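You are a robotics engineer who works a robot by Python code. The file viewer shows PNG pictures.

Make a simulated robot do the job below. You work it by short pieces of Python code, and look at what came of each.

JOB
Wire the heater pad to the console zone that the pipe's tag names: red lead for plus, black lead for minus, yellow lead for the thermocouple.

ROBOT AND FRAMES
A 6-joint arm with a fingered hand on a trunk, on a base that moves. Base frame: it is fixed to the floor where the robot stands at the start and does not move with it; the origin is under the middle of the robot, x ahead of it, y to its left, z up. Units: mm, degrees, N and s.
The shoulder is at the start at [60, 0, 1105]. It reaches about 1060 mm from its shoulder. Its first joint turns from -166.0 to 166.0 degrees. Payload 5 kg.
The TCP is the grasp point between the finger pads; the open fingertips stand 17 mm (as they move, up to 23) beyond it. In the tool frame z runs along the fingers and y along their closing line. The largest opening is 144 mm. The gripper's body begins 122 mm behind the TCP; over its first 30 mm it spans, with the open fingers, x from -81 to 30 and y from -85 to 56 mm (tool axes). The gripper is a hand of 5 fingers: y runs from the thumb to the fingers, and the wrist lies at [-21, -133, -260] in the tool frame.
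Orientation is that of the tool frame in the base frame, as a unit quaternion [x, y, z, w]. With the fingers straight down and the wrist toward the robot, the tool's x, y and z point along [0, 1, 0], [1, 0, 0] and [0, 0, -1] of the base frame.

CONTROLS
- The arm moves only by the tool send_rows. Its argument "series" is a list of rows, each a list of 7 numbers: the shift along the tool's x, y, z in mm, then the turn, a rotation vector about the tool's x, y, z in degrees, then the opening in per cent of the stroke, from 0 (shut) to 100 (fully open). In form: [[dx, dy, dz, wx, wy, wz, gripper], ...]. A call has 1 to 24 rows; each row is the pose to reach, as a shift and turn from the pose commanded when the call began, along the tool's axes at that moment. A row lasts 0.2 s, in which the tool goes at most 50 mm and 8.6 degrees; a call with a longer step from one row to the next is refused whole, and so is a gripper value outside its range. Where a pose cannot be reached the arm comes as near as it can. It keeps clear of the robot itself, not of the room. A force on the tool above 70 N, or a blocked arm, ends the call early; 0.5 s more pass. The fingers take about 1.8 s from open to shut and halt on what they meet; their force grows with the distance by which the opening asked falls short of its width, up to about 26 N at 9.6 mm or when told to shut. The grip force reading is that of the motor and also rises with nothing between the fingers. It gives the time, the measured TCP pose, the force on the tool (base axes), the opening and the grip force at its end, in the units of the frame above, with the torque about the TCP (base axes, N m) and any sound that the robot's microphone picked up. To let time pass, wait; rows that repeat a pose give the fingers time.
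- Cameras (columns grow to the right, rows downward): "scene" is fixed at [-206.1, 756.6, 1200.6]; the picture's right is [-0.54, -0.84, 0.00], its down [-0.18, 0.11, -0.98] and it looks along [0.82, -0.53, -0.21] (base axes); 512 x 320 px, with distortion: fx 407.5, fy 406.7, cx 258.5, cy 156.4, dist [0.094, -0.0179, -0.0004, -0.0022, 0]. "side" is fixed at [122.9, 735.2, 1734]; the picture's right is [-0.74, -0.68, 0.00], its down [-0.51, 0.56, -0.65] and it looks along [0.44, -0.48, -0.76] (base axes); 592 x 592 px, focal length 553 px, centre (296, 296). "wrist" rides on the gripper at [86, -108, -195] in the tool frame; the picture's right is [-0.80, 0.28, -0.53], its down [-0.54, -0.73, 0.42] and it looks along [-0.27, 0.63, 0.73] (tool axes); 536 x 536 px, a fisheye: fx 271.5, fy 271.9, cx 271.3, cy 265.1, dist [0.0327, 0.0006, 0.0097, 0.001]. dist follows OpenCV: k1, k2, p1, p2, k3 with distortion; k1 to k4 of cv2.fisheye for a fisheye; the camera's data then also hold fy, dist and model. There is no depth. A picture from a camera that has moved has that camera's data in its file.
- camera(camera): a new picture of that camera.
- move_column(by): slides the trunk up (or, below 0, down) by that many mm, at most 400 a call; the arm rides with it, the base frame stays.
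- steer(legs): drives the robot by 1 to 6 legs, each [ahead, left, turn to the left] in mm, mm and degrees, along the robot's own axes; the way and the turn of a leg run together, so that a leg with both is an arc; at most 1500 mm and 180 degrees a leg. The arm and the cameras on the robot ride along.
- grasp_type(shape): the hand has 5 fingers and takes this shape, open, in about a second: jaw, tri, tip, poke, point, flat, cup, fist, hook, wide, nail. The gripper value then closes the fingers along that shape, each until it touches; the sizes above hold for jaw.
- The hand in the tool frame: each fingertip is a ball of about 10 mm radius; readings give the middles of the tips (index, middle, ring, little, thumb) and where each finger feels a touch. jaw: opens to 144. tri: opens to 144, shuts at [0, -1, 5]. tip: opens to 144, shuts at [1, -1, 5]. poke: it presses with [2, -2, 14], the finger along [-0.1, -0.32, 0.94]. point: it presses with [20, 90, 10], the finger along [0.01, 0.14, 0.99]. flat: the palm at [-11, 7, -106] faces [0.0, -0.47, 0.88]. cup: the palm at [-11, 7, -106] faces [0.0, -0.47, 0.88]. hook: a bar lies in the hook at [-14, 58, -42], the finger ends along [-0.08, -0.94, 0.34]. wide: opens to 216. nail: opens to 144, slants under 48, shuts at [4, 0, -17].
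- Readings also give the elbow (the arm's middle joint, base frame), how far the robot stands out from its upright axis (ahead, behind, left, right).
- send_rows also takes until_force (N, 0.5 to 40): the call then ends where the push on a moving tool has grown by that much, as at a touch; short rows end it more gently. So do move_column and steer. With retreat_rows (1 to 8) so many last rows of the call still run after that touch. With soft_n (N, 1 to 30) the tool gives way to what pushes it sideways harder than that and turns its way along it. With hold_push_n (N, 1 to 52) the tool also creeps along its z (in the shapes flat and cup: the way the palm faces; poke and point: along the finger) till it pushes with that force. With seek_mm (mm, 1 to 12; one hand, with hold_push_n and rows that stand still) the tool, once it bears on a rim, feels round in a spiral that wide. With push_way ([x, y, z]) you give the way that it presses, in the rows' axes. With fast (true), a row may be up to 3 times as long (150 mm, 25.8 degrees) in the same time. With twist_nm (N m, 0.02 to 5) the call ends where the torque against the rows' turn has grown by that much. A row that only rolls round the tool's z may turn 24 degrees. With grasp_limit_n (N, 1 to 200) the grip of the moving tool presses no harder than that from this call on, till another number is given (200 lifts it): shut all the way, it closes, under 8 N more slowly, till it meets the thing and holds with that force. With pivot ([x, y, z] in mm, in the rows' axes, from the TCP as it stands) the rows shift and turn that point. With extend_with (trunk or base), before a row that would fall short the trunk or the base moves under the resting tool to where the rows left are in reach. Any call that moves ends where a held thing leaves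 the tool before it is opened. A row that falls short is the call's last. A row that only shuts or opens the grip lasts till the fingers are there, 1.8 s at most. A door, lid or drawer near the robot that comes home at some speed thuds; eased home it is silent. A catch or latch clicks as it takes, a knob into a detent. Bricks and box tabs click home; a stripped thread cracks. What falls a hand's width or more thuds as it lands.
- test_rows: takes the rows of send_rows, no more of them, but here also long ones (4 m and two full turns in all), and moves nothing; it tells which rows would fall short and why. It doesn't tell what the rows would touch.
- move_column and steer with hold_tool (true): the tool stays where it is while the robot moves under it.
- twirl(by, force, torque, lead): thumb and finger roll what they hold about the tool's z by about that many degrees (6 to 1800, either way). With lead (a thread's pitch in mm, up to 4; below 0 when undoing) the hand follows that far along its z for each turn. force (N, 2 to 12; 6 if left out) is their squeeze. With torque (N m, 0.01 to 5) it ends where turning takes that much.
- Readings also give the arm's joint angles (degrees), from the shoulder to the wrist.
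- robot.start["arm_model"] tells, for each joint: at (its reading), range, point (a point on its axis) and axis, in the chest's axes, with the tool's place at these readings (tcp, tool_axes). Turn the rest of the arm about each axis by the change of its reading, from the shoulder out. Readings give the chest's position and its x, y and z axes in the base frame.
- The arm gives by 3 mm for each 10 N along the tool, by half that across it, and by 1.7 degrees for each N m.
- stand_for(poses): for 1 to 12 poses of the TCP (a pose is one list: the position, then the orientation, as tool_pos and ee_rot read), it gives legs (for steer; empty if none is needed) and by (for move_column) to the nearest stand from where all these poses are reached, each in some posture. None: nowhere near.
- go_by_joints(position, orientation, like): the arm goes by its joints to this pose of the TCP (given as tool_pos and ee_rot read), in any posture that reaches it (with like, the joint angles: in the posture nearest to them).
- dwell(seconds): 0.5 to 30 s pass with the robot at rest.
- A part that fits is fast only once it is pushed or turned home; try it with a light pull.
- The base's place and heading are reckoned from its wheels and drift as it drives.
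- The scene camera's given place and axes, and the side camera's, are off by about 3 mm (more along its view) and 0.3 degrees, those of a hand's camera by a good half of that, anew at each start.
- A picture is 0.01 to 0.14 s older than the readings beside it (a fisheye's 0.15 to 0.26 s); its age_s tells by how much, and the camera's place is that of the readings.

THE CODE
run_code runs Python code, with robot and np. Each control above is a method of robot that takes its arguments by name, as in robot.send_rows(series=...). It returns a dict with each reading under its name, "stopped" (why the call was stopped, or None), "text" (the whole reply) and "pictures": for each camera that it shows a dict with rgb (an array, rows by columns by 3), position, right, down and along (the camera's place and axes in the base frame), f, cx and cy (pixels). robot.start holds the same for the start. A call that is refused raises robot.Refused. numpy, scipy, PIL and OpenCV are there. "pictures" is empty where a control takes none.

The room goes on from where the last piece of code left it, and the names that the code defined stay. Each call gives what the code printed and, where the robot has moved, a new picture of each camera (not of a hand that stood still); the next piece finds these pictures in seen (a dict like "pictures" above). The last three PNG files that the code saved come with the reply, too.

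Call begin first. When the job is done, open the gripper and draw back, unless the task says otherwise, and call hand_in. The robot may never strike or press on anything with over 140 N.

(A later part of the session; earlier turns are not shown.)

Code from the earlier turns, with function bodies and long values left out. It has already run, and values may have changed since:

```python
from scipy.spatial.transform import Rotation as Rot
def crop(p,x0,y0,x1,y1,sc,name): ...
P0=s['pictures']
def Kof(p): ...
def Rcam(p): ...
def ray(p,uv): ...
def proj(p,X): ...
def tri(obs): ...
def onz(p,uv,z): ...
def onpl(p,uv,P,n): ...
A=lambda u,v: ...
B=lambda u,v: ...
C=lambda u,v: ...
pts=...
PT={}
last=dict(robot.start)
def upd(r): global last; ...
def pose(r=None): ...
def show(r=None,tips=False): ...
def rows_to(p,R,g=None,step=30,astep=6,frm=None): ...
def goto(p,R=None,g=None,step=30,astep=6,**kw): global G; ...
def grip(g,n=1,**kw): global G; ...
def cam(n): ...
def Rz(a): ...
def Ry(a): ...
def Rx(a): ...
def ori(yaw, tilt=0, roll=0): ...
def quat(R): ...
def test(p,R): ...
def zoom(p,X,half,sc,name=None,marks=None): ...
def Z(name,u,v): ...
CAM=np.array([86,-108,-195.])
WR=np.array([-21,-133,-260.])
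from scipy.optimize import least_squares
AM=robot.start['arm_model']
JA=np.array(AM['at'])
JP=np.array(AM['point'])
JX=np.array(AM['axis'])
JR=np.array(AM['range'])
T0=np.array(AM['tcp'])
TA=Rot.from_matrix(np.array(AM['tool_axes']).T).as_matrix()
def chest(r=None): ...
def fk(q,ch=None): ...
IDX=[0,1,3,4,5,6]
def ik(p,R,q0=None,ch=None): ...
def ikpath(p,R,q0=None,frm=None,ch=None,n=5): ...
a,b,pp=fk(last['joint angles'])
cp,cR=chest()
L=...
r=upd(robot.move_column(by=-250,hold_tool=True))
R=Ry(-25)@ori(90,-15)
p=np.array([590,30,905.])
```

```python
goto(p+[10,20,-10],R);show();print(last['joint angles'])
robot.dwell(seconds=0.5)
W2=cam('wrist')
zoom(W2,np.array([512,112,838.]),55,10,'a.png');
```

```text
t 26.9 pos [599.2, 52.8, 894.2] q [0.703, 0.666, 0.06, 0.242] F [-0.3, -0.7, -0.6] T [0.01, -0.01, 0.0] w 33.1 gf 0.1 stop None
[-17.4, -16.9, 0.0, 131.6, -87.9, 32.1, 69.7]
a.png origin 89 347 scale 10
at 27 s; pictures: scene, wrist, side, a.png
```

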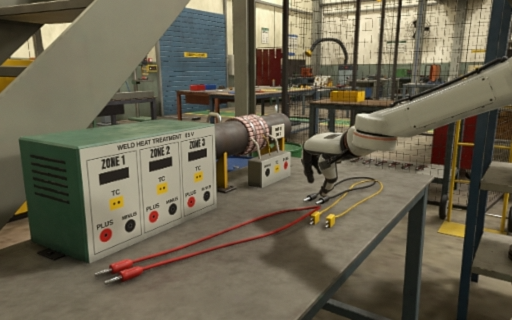

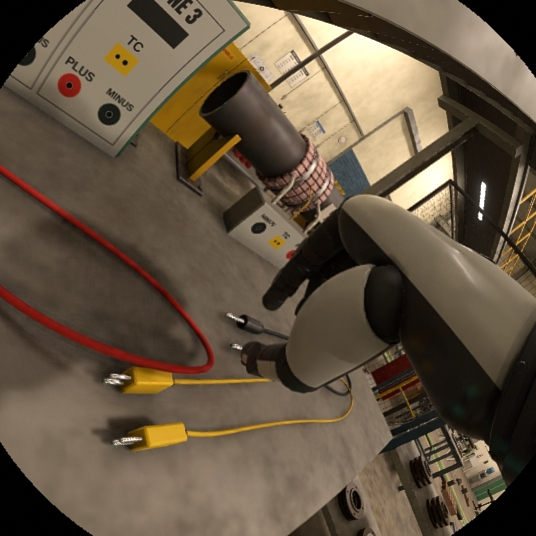

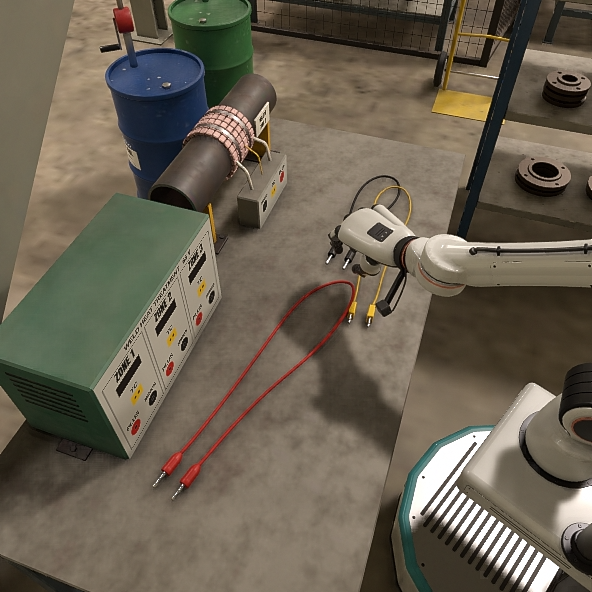

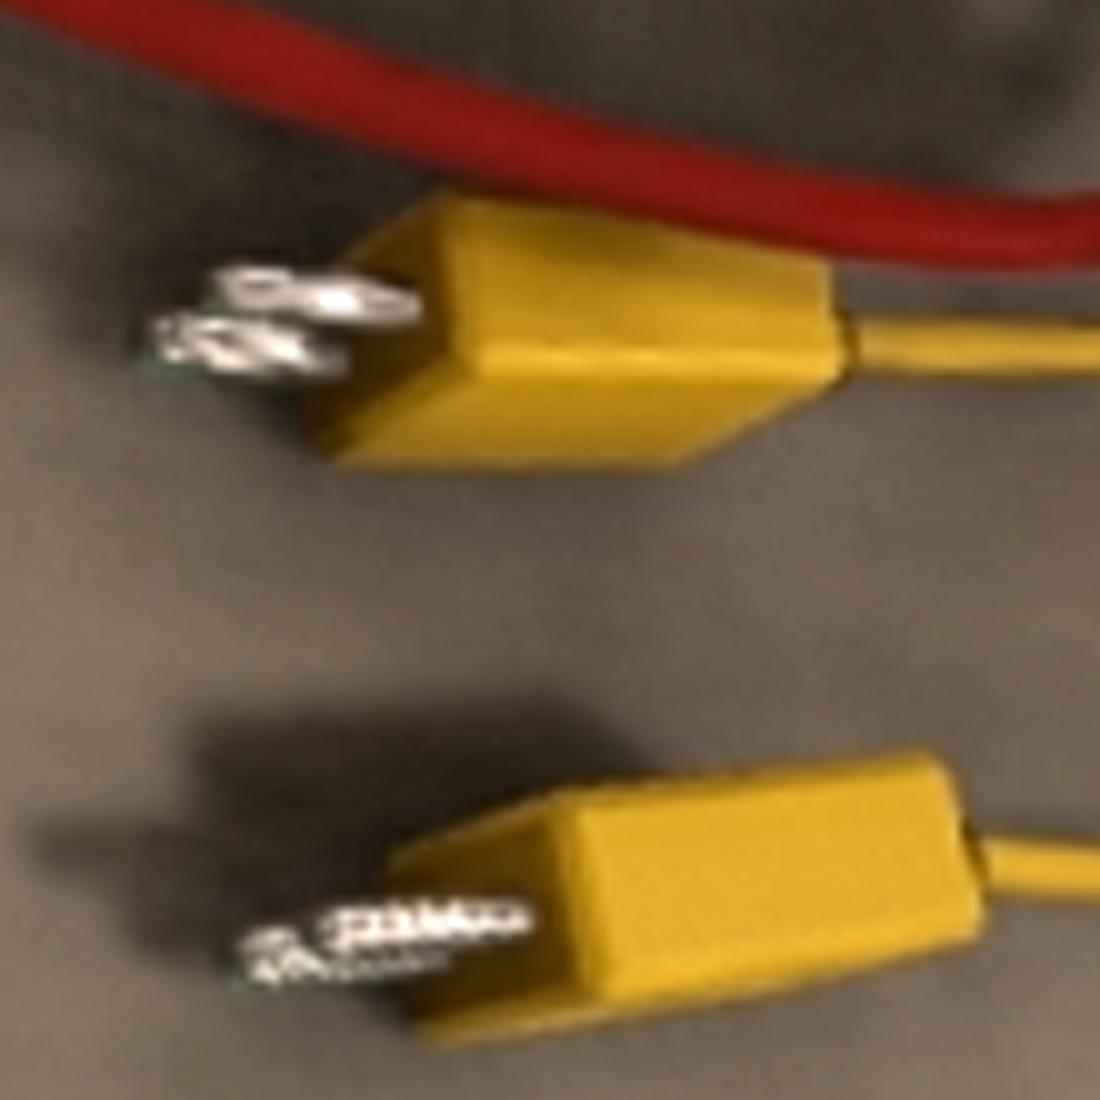

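```python
p2=np.array([545,20,890.]);R2=Ry(-35)@ori(90,-10)
print(ikpath(p2,R2),p2+R2@CAM,p2+R2@WR,test(p2,R2))
goto(p2,R2);show();print(last['joint angles'])
robot.dwell(seconds=0.5)
W3=cam('wrist')
zoom(W3,np.array([512,112,838.]),55,10,'a.png');
```

```text
(array([ -11.2,  -30.8,    0. ,  147. , -114.9,   23.1,  102.2]), np.float64(8.159885174113388)) [354.9 138.6 973.1] [ 287.1   44.5 1026.4] would fall short: row 1 (row 1: the arm would meet the robot's body; short by 28.0 mm and 5.0 degrees; no clear posture reaches the last pose from here; it does with the base -71.0 mm ahead and 71.0 to the left; it does with the tool turned by [-12.0, 0.0, -9.0] degrees about the base axes; with extend_with the robot looks for a place from which the rows are in reach)
fingertips at the last pose, as now bent (base frame): [[570.0, 16.0, 900.0], [501.0, 16.0, 942.0], [488.0, -4.0, 952.0], [479.0, -18.0, 961.0], [523.0, 16.0, 869.0]]
t 28.3 pos [567.3, 33.0, 890.2] q [0.698, 0.657, 0.116, 0.26] F [0.5, -0.1, -0.3] T [0.01, -0.01, -0.03] w 33.1 gf 0.1 stop None
[-14.2, -25.5, 0.0, 142.0, -105.1, 26.7, 90.5]
a.png origin 82 298 scale 10
at 29 s; pictures: scene, wrist, side, a.png
```

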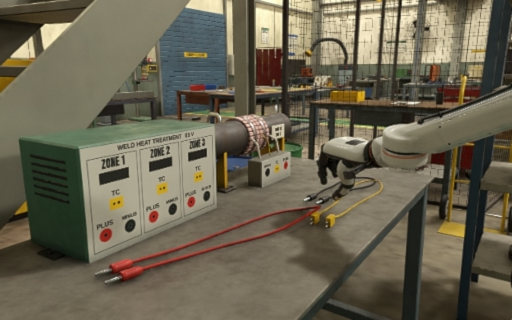

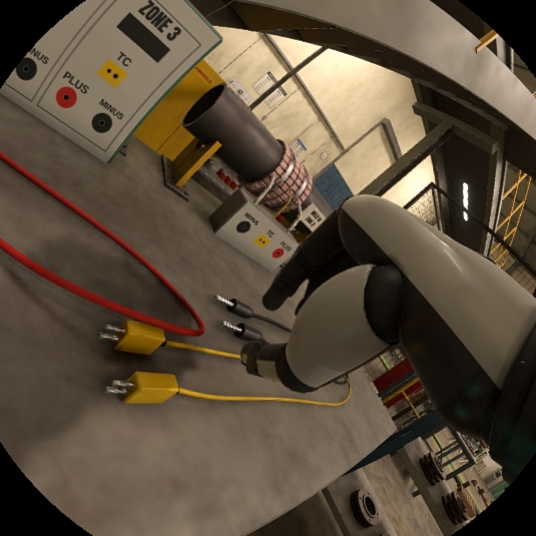

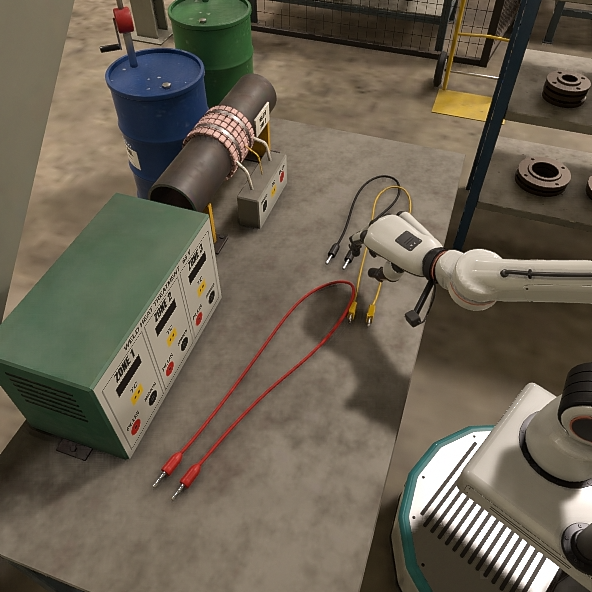

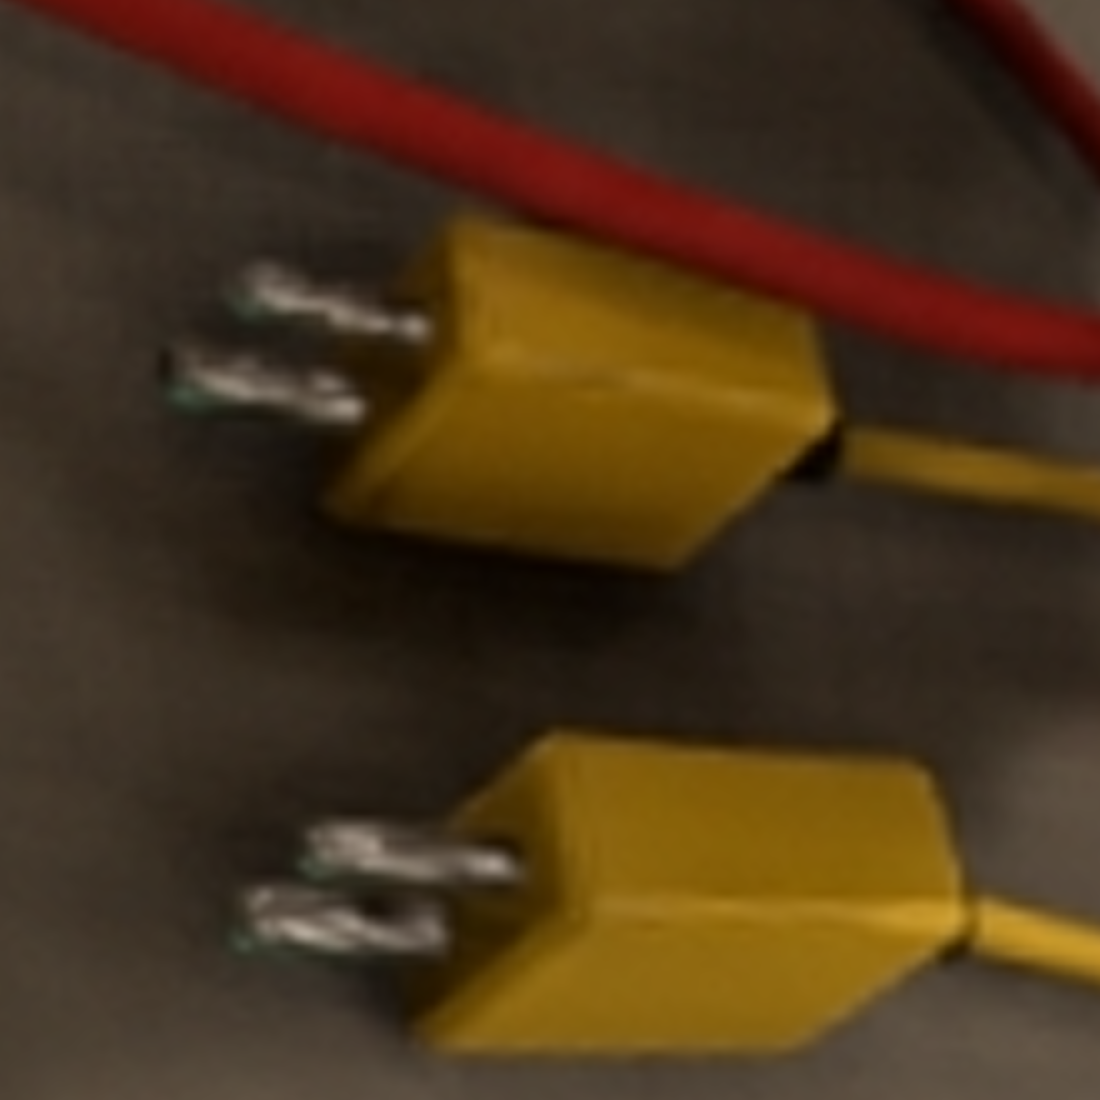

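```python
def chk(p,R):
    t=test(p,R)
    ok=t.startswith('every row')
    if not ok: print(t)
    return ok
def go(p,R=None,**kw):
    R=pose()[1] if R is None else R
    p=np.array(p,float)
    assert chk(p,R),'unreachable'
    return goto(p,R,**kw)
go([580,100,960],ori(90,10))
go([520,400,940],ori(99,30))
go([525,530,890],ori(99,30));show();print(last['joint angles'])
robot.dwell(seconds=0.5)
W4=cam('wrist')
zoom(W4,np.array([525,595,833.]),70,7,'a.png');
```

```text
t 35.7 pos [524.9, 531.4, 889.4] q [0.629, 0.734, 0.168, -0.196] F [-0.8, -0.1, -0.6] T [0.0, -0.01, 0.01] w 33.1 gf 0.0 stop None
[-45.6, 10.8, 0.0, 97.4, -13.1, 29.8, 43.4]
a.png origin 141 251 scale 7
at 36 s; pictures: scene, wrist, side, a.png
```

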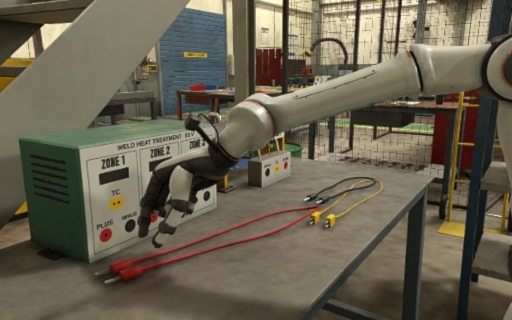

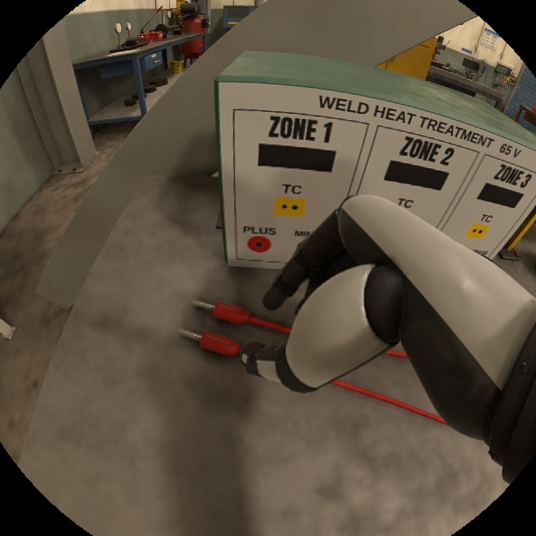

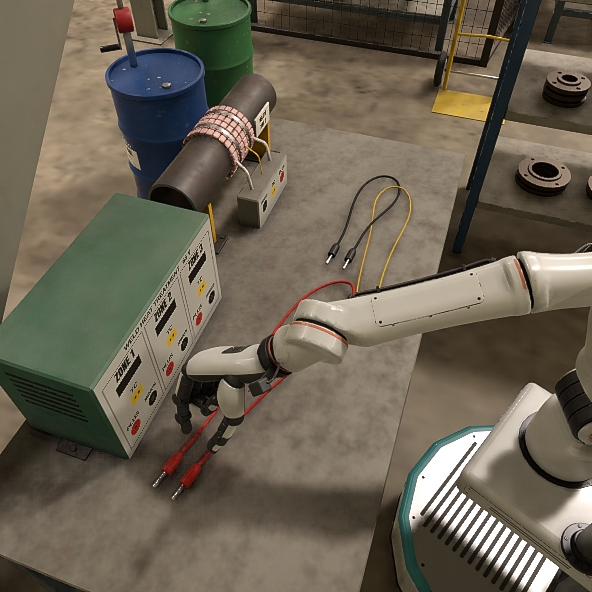

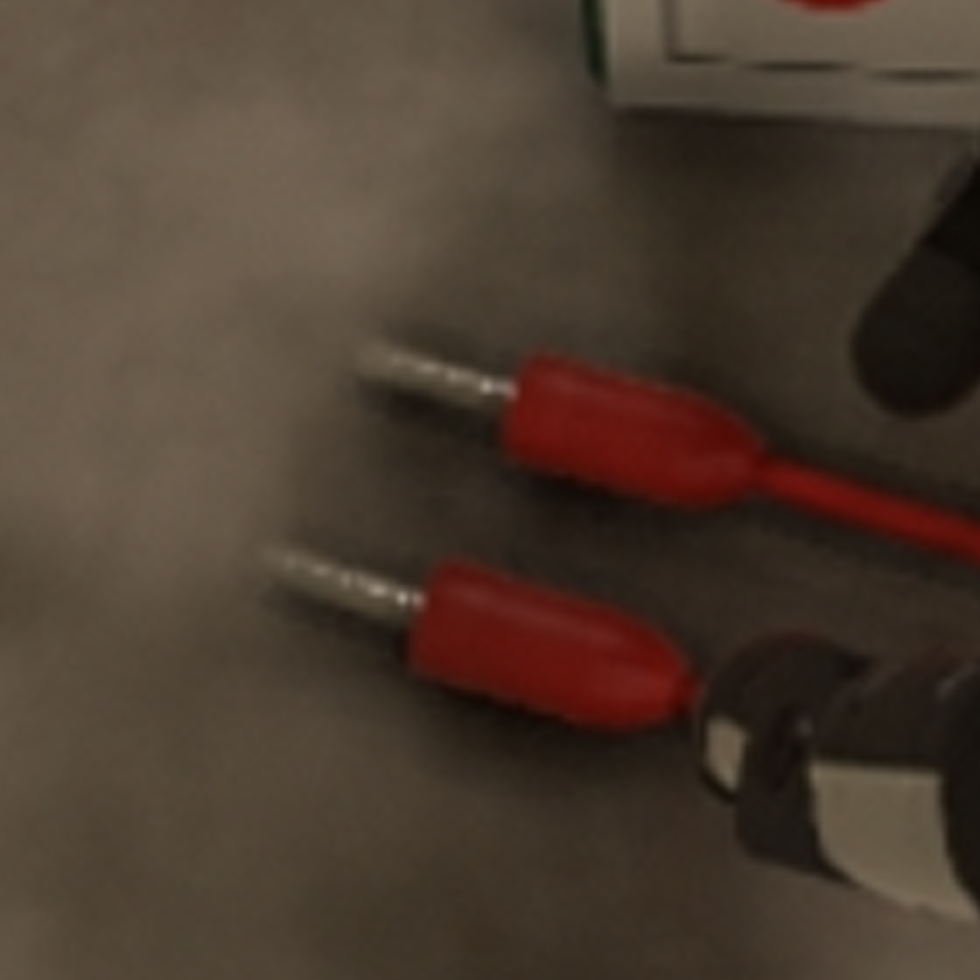

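```python
for k,uv in {'r1tip':(358,357),'r1front':(517,402),'r1back':(763,470),'r2tip':(260,555),'r2front':(427,610),'r2back':(692,691)}.items():
    o=Z('a.png',*uv);print(k,onz(*o,833), PT.get(k), tri(pts[k]+[o]) if k in pts else '')
a=onz(*Z('a.png',640,380),833);b=onz(*Z('a.png',608,487),833);print(np.linalg.norm(a-b))
for k in ['z1p','z1t','z3t']: print(k,proj(W4,PT[k]))
zoom(W4,PT['z1t']+[0,0,-30],50,10,'b.png',[PT['z1p'],PT['z1t']]);
r=grip(22);print(r['fingertips'],r['width']); r=upd(robot.dwell(seconds=1));print(r['fingertips'],r['width'])
```

```text
r1tip [535.7 628.7 833. ] [538.1 630.3 833.5] (array([537.3, 629.9, 833.2]), [array([0. , 0.4]), array([0.8, 0. ]), array([-0.1, -1.5])])
r1front [541.4 600.5 833. ] None 
r1back [549.5 559.2 833. ] [549.5 561.4 833.1] (array([550.3, 560.6, 831.9]), [array([-0.8,  0.5]), array([ 1.2, -1. ]), array([-0.7, -0.6])])
r2tip [497.5 621.6 833. ] [498.9 622.4 833.2] (array([498.3, 622.2, 833.2]), [array([-0.4,  0.3]), array([ 0.8, -0.2]), array([-0.1, -0.9])])
r2front [502.9 593.2 833. ] None 
r2back [510.9 551.  833. ] [510.6 553.3 833.4] (array([511.5, 552.4, 832.1]), [array([-0.5,  0.5]), array([ 1., -1.]), array([-0.9, -0.7])])
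20.42451032031473
z1p [257.4 241.8]
z1t [288. 204.]
z3t [476.9 228.9]
b.png origin 235 175 scale 10
[[0.4, 25.7, 5.7], [-12.2, -4.6, -67.4], [-34.6, -9.8, -80.4], [-51.3, -11.7, -88.1], [0.1, -26.8, 5.2]] 30.3
[[0.4, 25.7, 5.7], [-12.2, -4.6, -67.4], [-34.6, -9.8, -80.4], [-51.3, -11.7, -88.1], [0.1, -26.8, 5.2]] 30.2
at 38 s; pictures: scene, wrist, side, b.png
```

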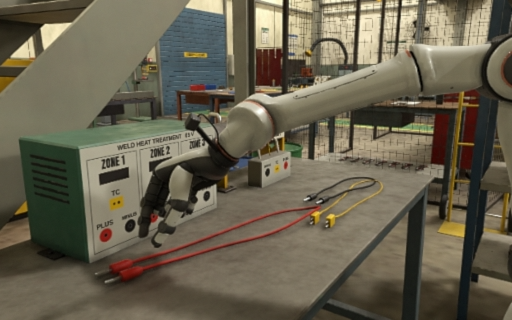

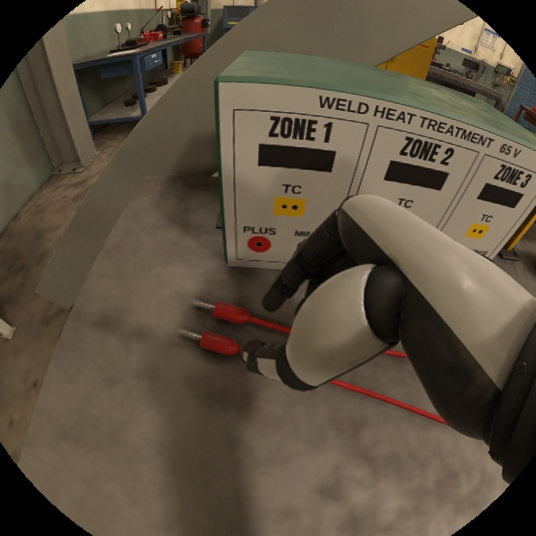

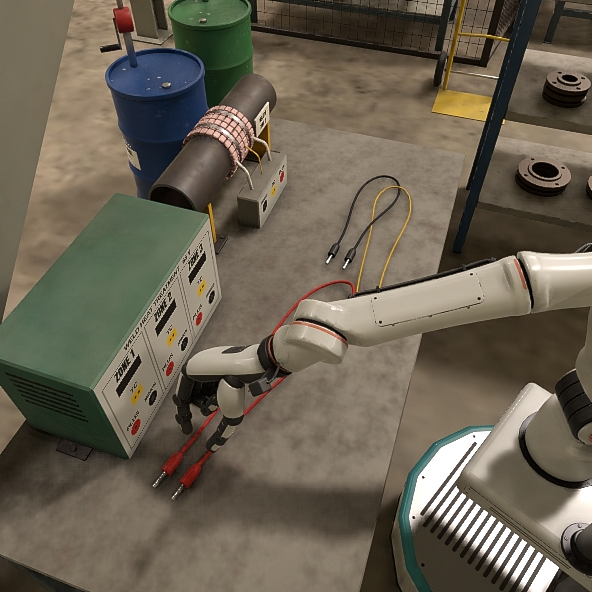

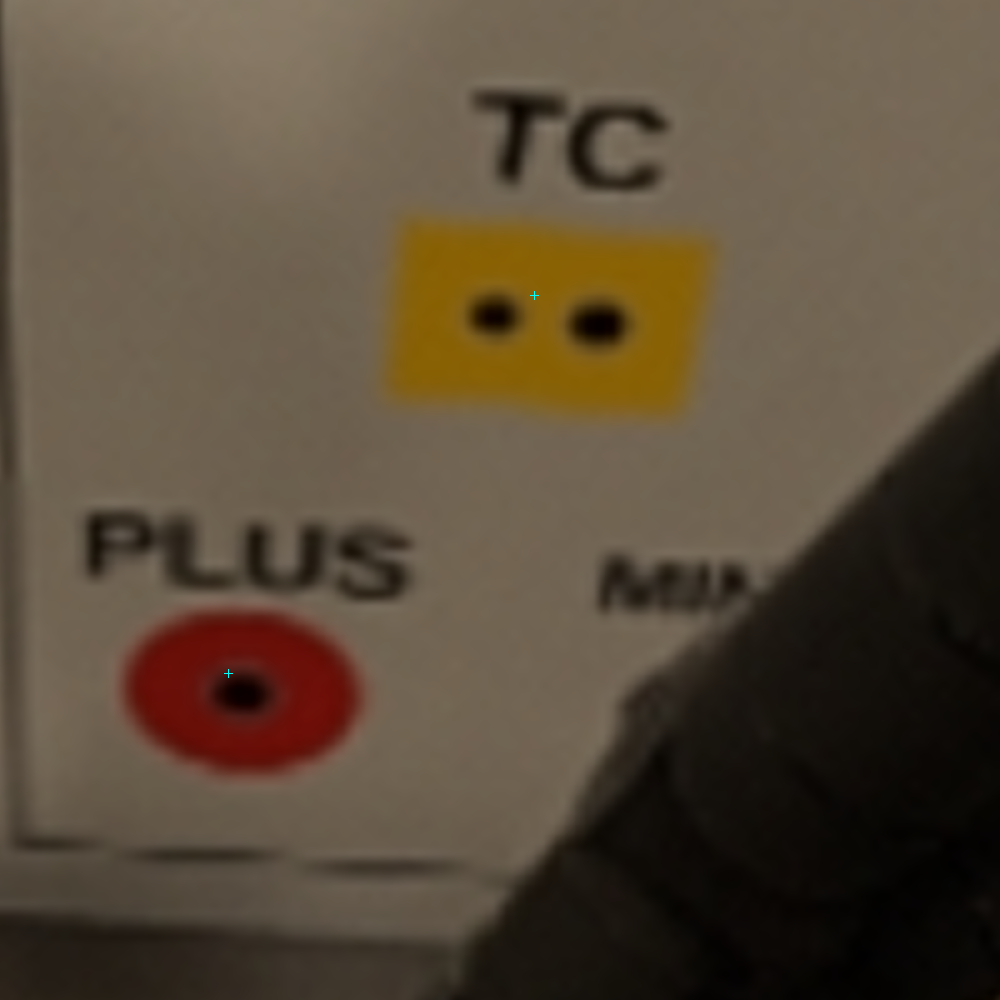

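```python
def settle(s=0.5):
    return upd(robot.dwell(seconds=s))
def hd(a): return np.array([np.cos(np.radians(a)),np.sin(np.radians(a)),0])
TIP=np.array([0.4,-0.5,5.3])
def fine(p,R,n=2,tol=0.4):
    for i in range(n):
        a,b=pose()
        if np.linalg.norm(a-p)<tol and np.linalg.norm(Rot.from_matrix(b.T@R).as_rotvec(degrees=True))<0.3: break
        goto(p,R)
R=ori(101.2,30)
gp=np.array([546,581.5,833.5])
grip(18)
pg=gp+3.5*R[:,1]-R@TIP
go(pg+[0,0,30],R);fine(pg+[0,0,30],R);show();print(last['fingertips'])
W5=cam('wrist');S5=cam('scene')
zoom(W5,gp,60,8,'a.png',[gp]);zoom(S5,gp+[0,0,15],40,12,'b.png',[gp]+[pose()[0]+pose()[1]@np.array(last['fingertips'][i]) for i in (0,4)]);
```

```text
t 39.1 pos [550.4, 579.3, 868.2] q [0.612, 0.746, 0.165, -0.202] F [-0.2, -0.4, 0.6] T [-0.01, 0.0, -0.01] w 24.8 gf 0.0 stop None
[[0.4, 24.1, 6.0], [-12.2, -4.6, -67.4], [-34.6, -9.8, -80.4], [-51.3, -11.7, -88.1], [0.5, -24.6, 5.2]]
a.png origin 200 281 scale 8
b.png origin 81 218 scale 12
at 39 s; pictures: scene, wrist, side, a.png, b.png
```

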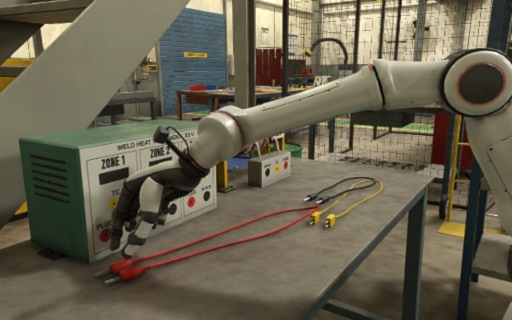

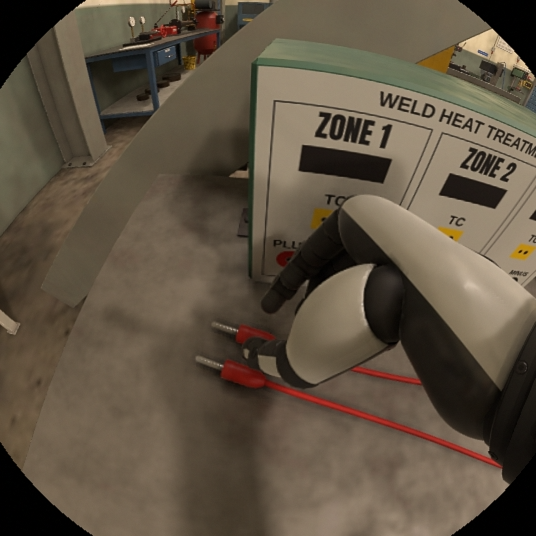

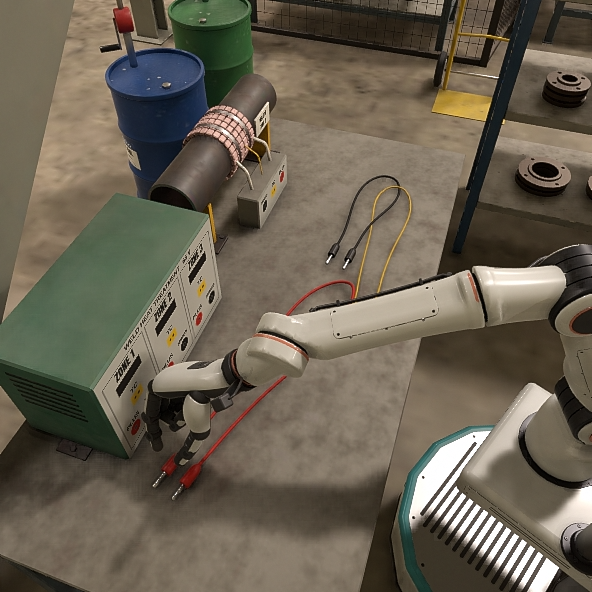

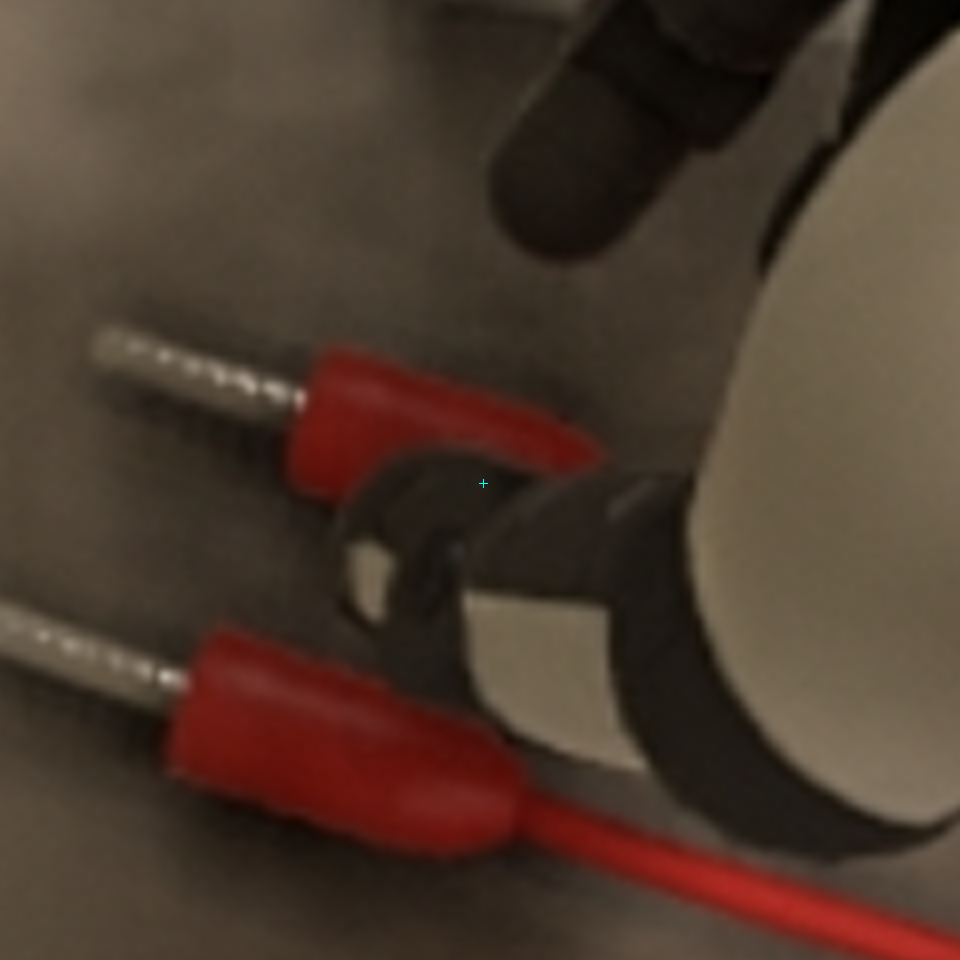

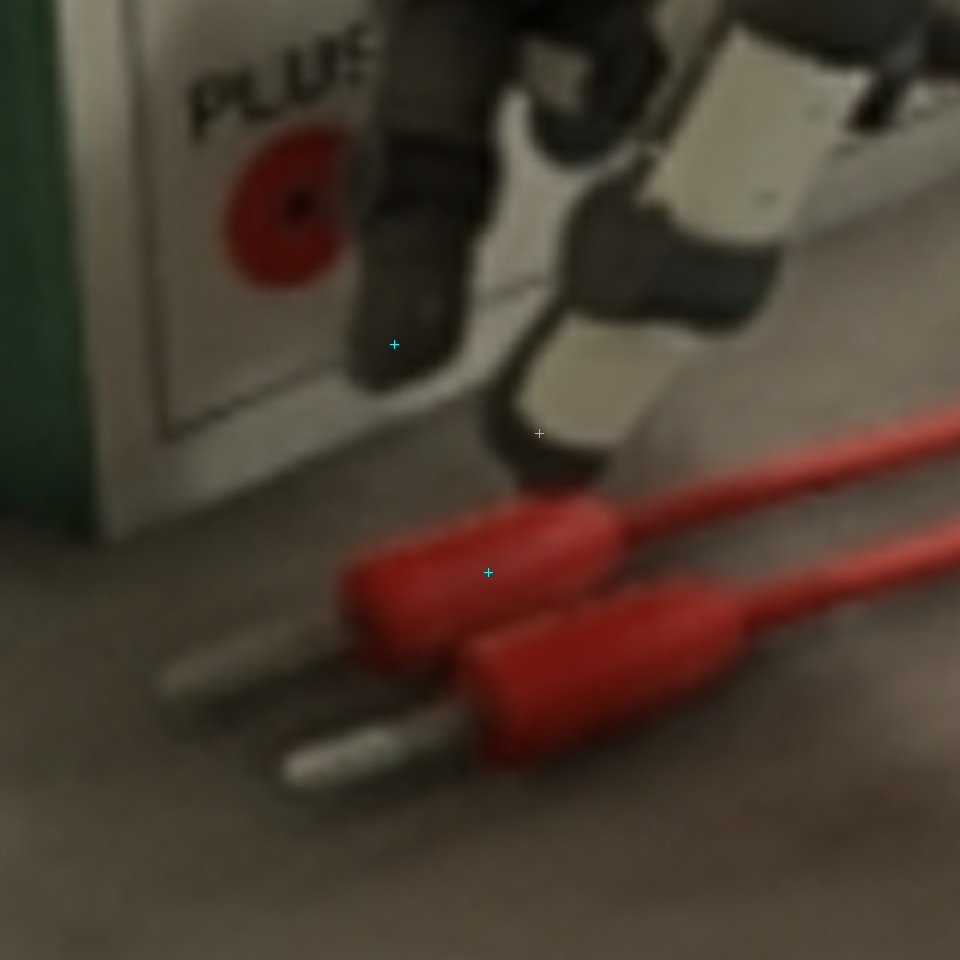

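```python
r=goto(pg+[0,0,-5],R,step=2,until_force=4);show(tips=True)
W6=cam('wrist');S6=cam('scene')
zoom(W6,gp,60,8,'a.png',[gp]);zoom(S6,gp+[0,0,15],40,12,'b.png',[gp]+[pose()[0]+pose()[1]@np.array(last['fingertips'][i]) for i in (0,4)]);
```

```text
STOPPED stopped in row 18: the force on the tool changed by as much as was asked; the commanded pose now lies on the row's line, as far along as the tool got
t 43.3 pos [550.3, 578.3, 838.1] q [0.612, 0.746, 0.167, -0.203] F [-1.2, -0.3, 1.5] T [-0.02, 0.0, -0.01] w 27.0 gf 0.1 stop stopped in row 18: the force on the tool changed by as much as was asked; the commanded pose now lies on the row's line, as far along as the tool got
time_s: 43.3
tool_pos: [550.3, 578.3, 838.1]
ee_rot: [0.612, 0.746, 0.167, -0.203]
wrist_force: [-1.2, -0.3, 1.5]
torque: [-0.02, 0.0, -0.01]
width: 27.0
grasp_force: 0.1
shape: tip
fingertips: [[0.4, 23.9, 5.8], [-12.2, -4.6, -67.4], [-34.6, -9.8, -80.4], [-51.3, -11.7, -88.1], [1.0, -24.1, 4.0]]
touch: [-, -, -, -, [-7.4, -25.4, 15.9]]
joint angles: [-46.1, 21.4, 0.0, 90.7, -8.3, 24.7, 40.7]
elbow: [175.9, 119.5, 1171.0]
joints allow a turn about the tool's z of: [80.0, 0.0]
trunk travel left (down, up): [-265.0, 325.0]
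robot x, y, heading: [-1.2, 1.9, -0.0]
stands out: [627.0, 319.0, 601.0, 319.0]
chest position: [0.5, 1.9, 856.4]
chest axes: [[1.0, 0.0001, -0.0008], [-0.0001, 1.0, -0.0017], [0.0008, 0.0017, 1.0]]
stopped in row 18: the force on the tool changed by as much as was asked; the commanded pose now lies on the row's line, as far along as the tool got
a.png origin 199 268 scale 8
b.png origin 81 218 scale 12
at 43 s; pictures: scene, wrist, side, a.png, b.png
```

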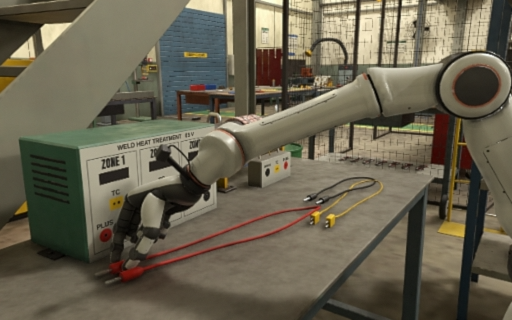

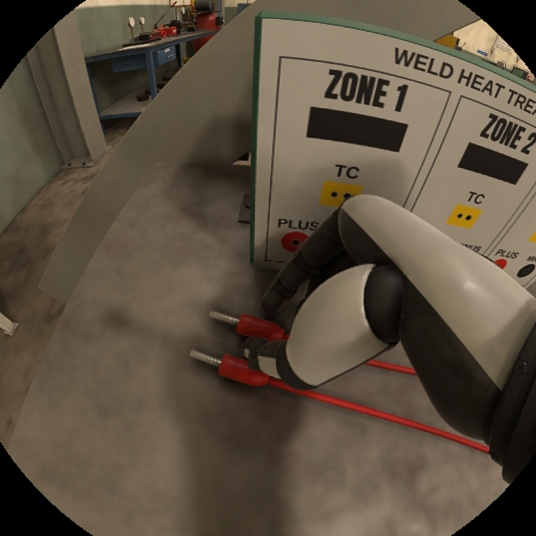

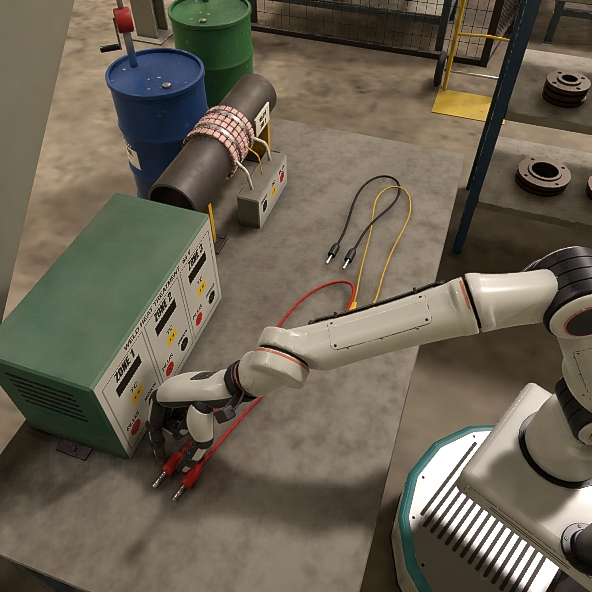

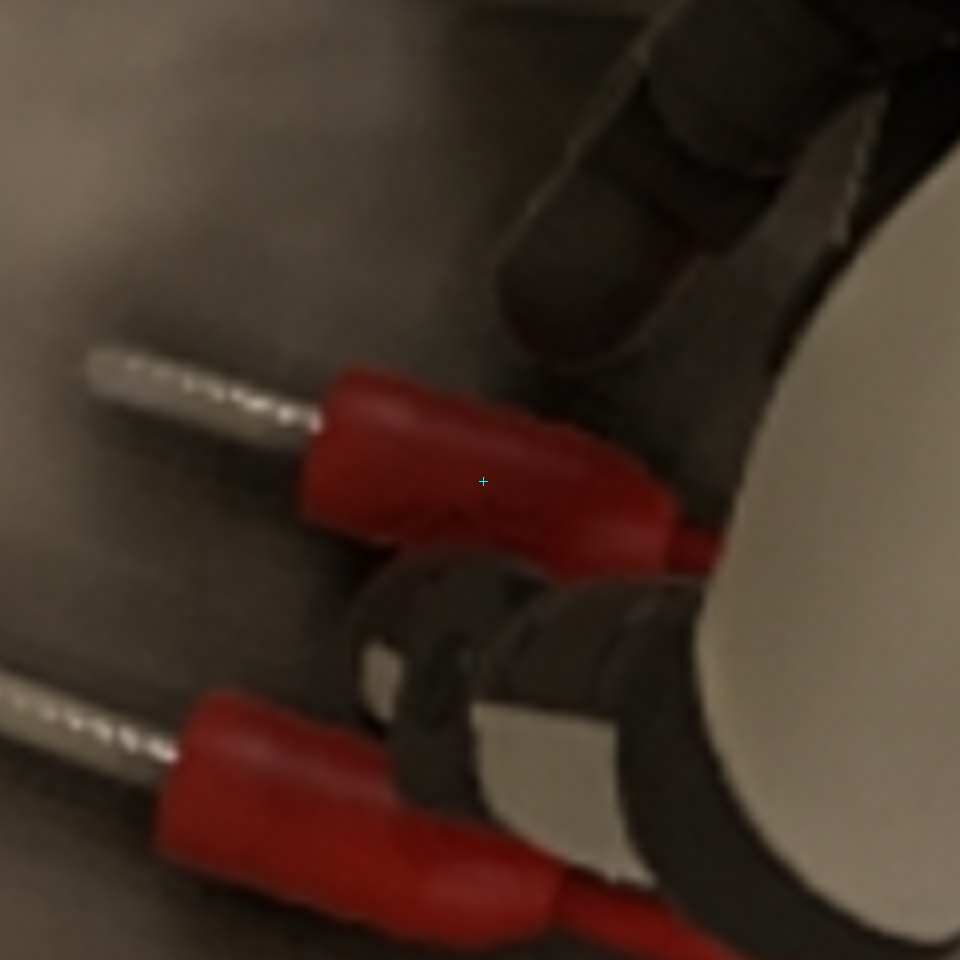

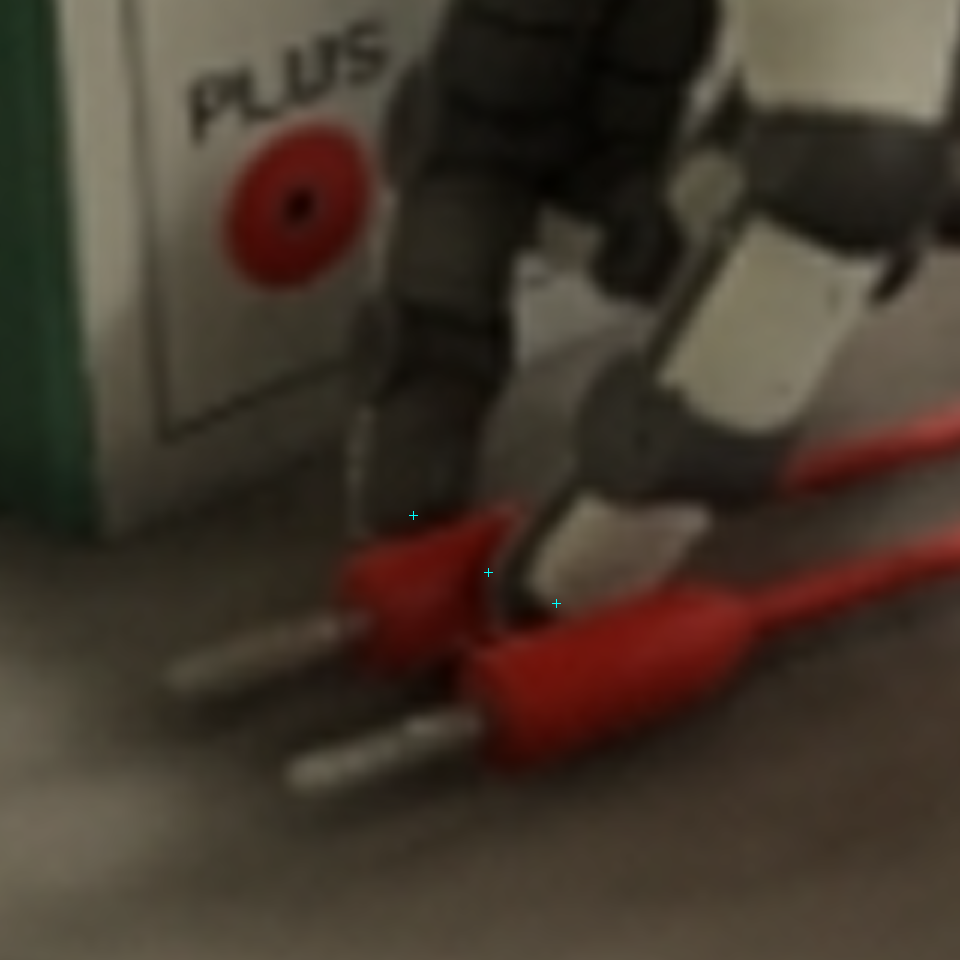

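```python
ZT=821
def key(r=None):
    r=r or last
    print('t',r['time_s'],'pos',r['tool_pos'],'F',r['wrist_force'],'T',r['torque'],'w',r['width'],'gf',r['grasp_force'],'tips',r['fingertips'][0],r['fingertips'][4],'touch',r.get('touch'),'stop',r['stopped'], r.get('sound',''))
grip(0,3);key()
p,R_=pose();goto(p+[0,0,30],R,step=5);key();print(last.keys())
W7=cam('wrist');S7=cam('scene')
c=pose()[0]+R@TIP
zoom(W7,c,60,8,'a.png',[c]);zoom(S7,c,40,12,'b.png',[c]);
```

```text
t 45.0 pos [550.4, 578.2, 838.5] F [1.0, -0.3, 1.3] T [-0.01, 0.02, 0.02] w 12.5 gf 11.4 tips [2.2, 13.0, 5.6] [0.3, -19.7, 3.7] touch [[0.3, 6.8, 7.1], None, None, None, [-2.3, -11.8, 7.9]] stop None 
t 46.9 pos [550.8, 578.8, 866.9] F [-0.5, 0.0, -1.1] T [0.01, 0.03, -0.02] w 11.4 gf 11.9 tips [2.3, 13.3, 5.5] [1.6, -19.6, 3.5] touch [[0.1, 6.2, 8.0], None, None, None, [-1.3, -11.0, 8.5]] stop None 
dict_keys(['stopped', 'text', 'time_s', 'tool_pos', 'ee_rot', 'wrist_force', 'torque', 'width', 'grasp_force', 'shape', 'fingertips', 'touch', 'joint angles', 'elbow', "joints allow a turn about the tool's z of", 'trunk travel left (down, up)', 'robot x, y, heading', 'stands out', 'chest position', 'chest axes', 'pictures'])
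a.png origin 202 264 scale 8
b.png origin 80 210 scale 12
at 47 s; pictures: scene, wrist, side, a.png, b.png
```

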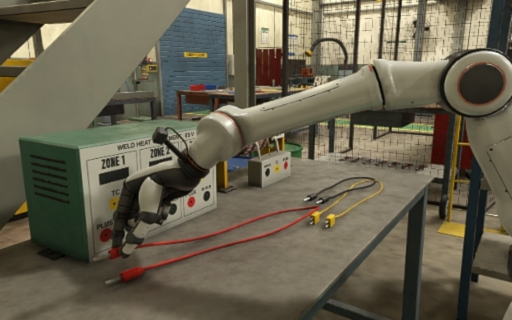

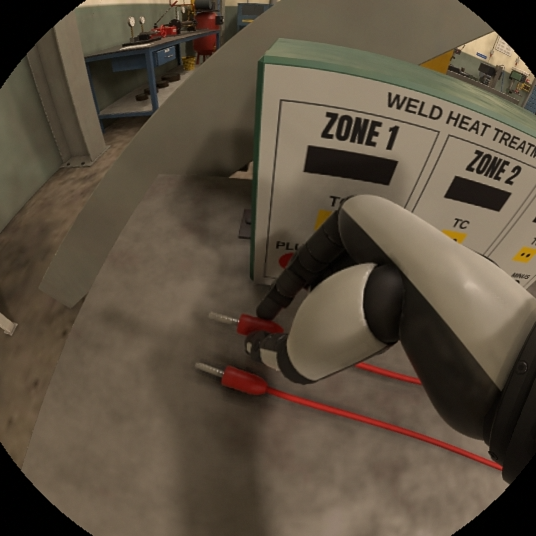

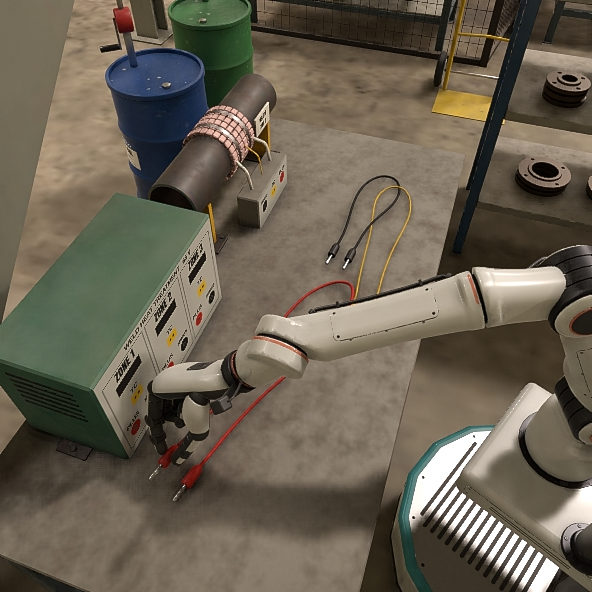

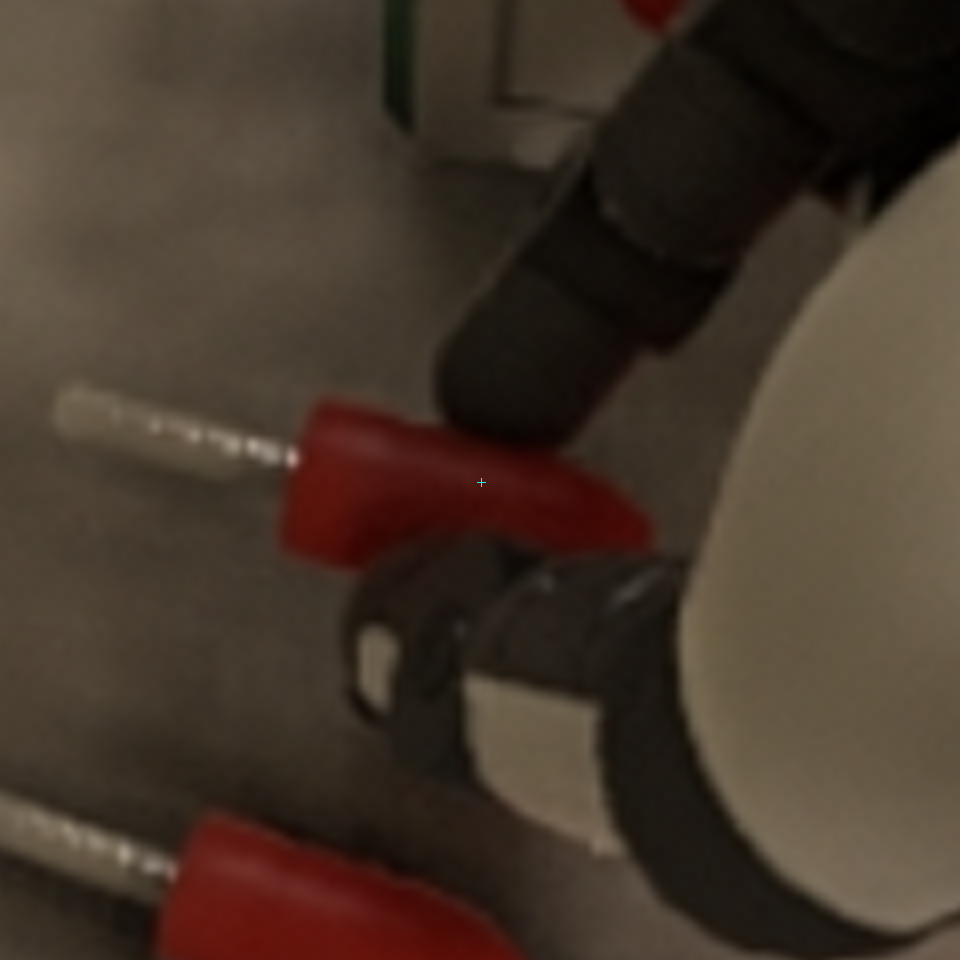

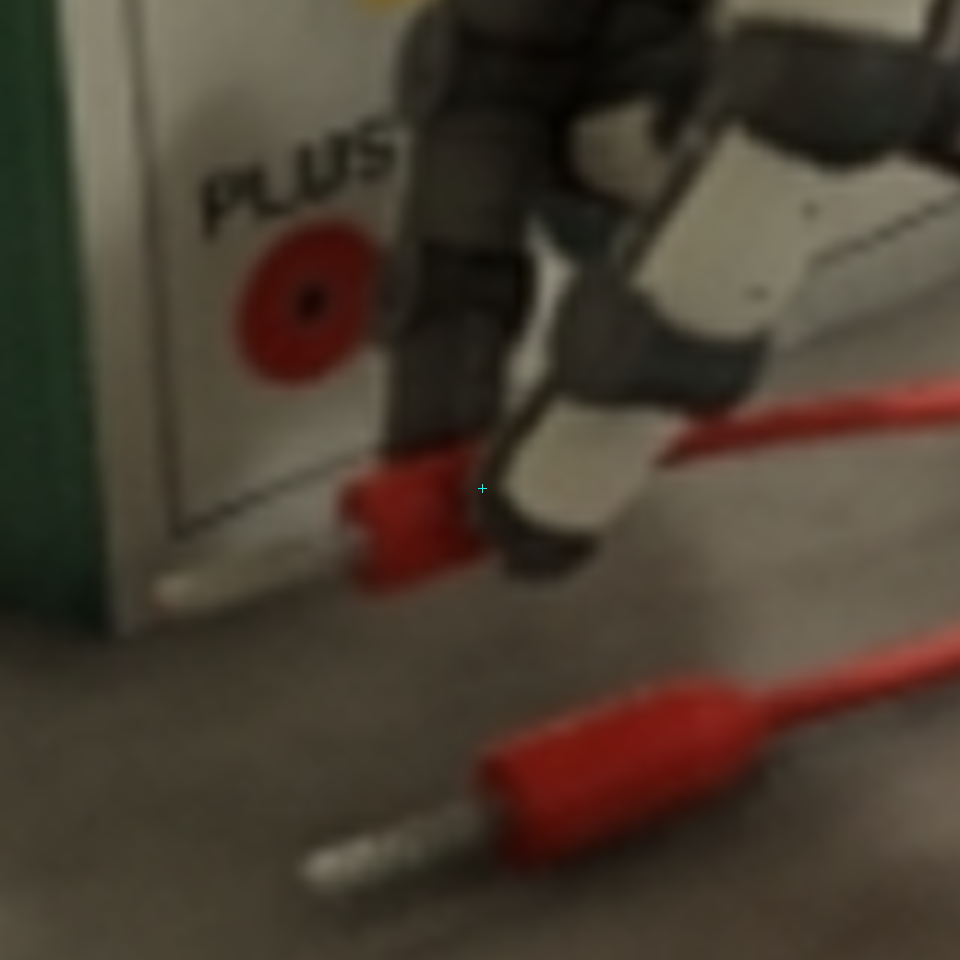

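```python
YAW=23.5
N=hd(YAW);T=hd(YAW-90);UP=np.array([0,0,1.])
def NT(n,t,z): return n*N+t*T+z*UP
def nt(X): X=np.array(X);return np.array([X@N,X@T,X[2]])
for k in PT: print(k,nt(PT[k]),end='; ')
go(NT(700,-280,930),ori(90,30),step=15,astep=4);key()
go(NT(690,-100,1000),ori(55,30),step=15,astep=4);key()
```

```text
z1p [ 811.  -291.2  867.9]; z1m [ 810.1 -232.   868.4]; z1t [ 810.7 -260.9  928. ]; z2p [ 811.5 -166.1  867.8]; z2m [ 811.3 -105.1  867.4]; z2t [ 811.4 -135.4  926.6]; z3p [811.2 -40.6 867.4]; z3m [810.9  19.4 867.4]; z3t [811.2 -10.  927. ]; bm [810.5 323.  868.8]; bt [810.5 383.8 868.8]; bp [809.2 442.3 869.2]; con_bl [ 812.1 -330.2  823.6]; con_br [809.2  55.9 820.8]; con_tr [ 811.9   60.4 1054.8]; con_tl [ 811.7 -330.3 1053.2]; box_bl [811.2 290.2 824.6]; box_br [810.5 477.7 823.8]; box_tr [810.9 477.4 911.3]; r1tip [ 744.8 -363.4  833.5]; r2tip [ 705.7 -371.9  833.2]; r1back [ 727.8 -295.8  833.1]; r2back [ 688.8 -303.8  833.4]; k1tip [622.3 223.9 832.8]; k2tip [581.2 217.4 834.1]; k1back [615.2 291.4 835.3]; k2back [575.7 287.7 833.8]; y1 [531.5 107.3 838.3]; y2 [492.6 111.  838.3]; t 48.7 pos [528.6, 536.1, 930.6] F [-0.2, -0.4, 0.1] T [0.04, -0.01, -0.02] w 10.8 gf 16.8 tips [0.6, 13.7, 5.5] [0.7, -18.2, 4.3] touch [[0.3, 7.2, 8.6], None, None, None, [-0.8, -11.2, 7.0]] stop None 
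STOPPED stopped in row 6: the held thing left the tool; the commanded pose is now the measured one
t 50.1 pos [550.2, 480.4, 955.6] F [0.8, 0.3, -0.8] T [-0.02, -0.03, 0.02] w 0.1 gf 6.1 tips [1.8, 9.1, 5.9] [0.1, -11.2, 3.2] touch None stop stopped in row 6: the held thing left the tool; the commanded pose is now the measured one
at 50 s; pictures: scene, wrist, side
```

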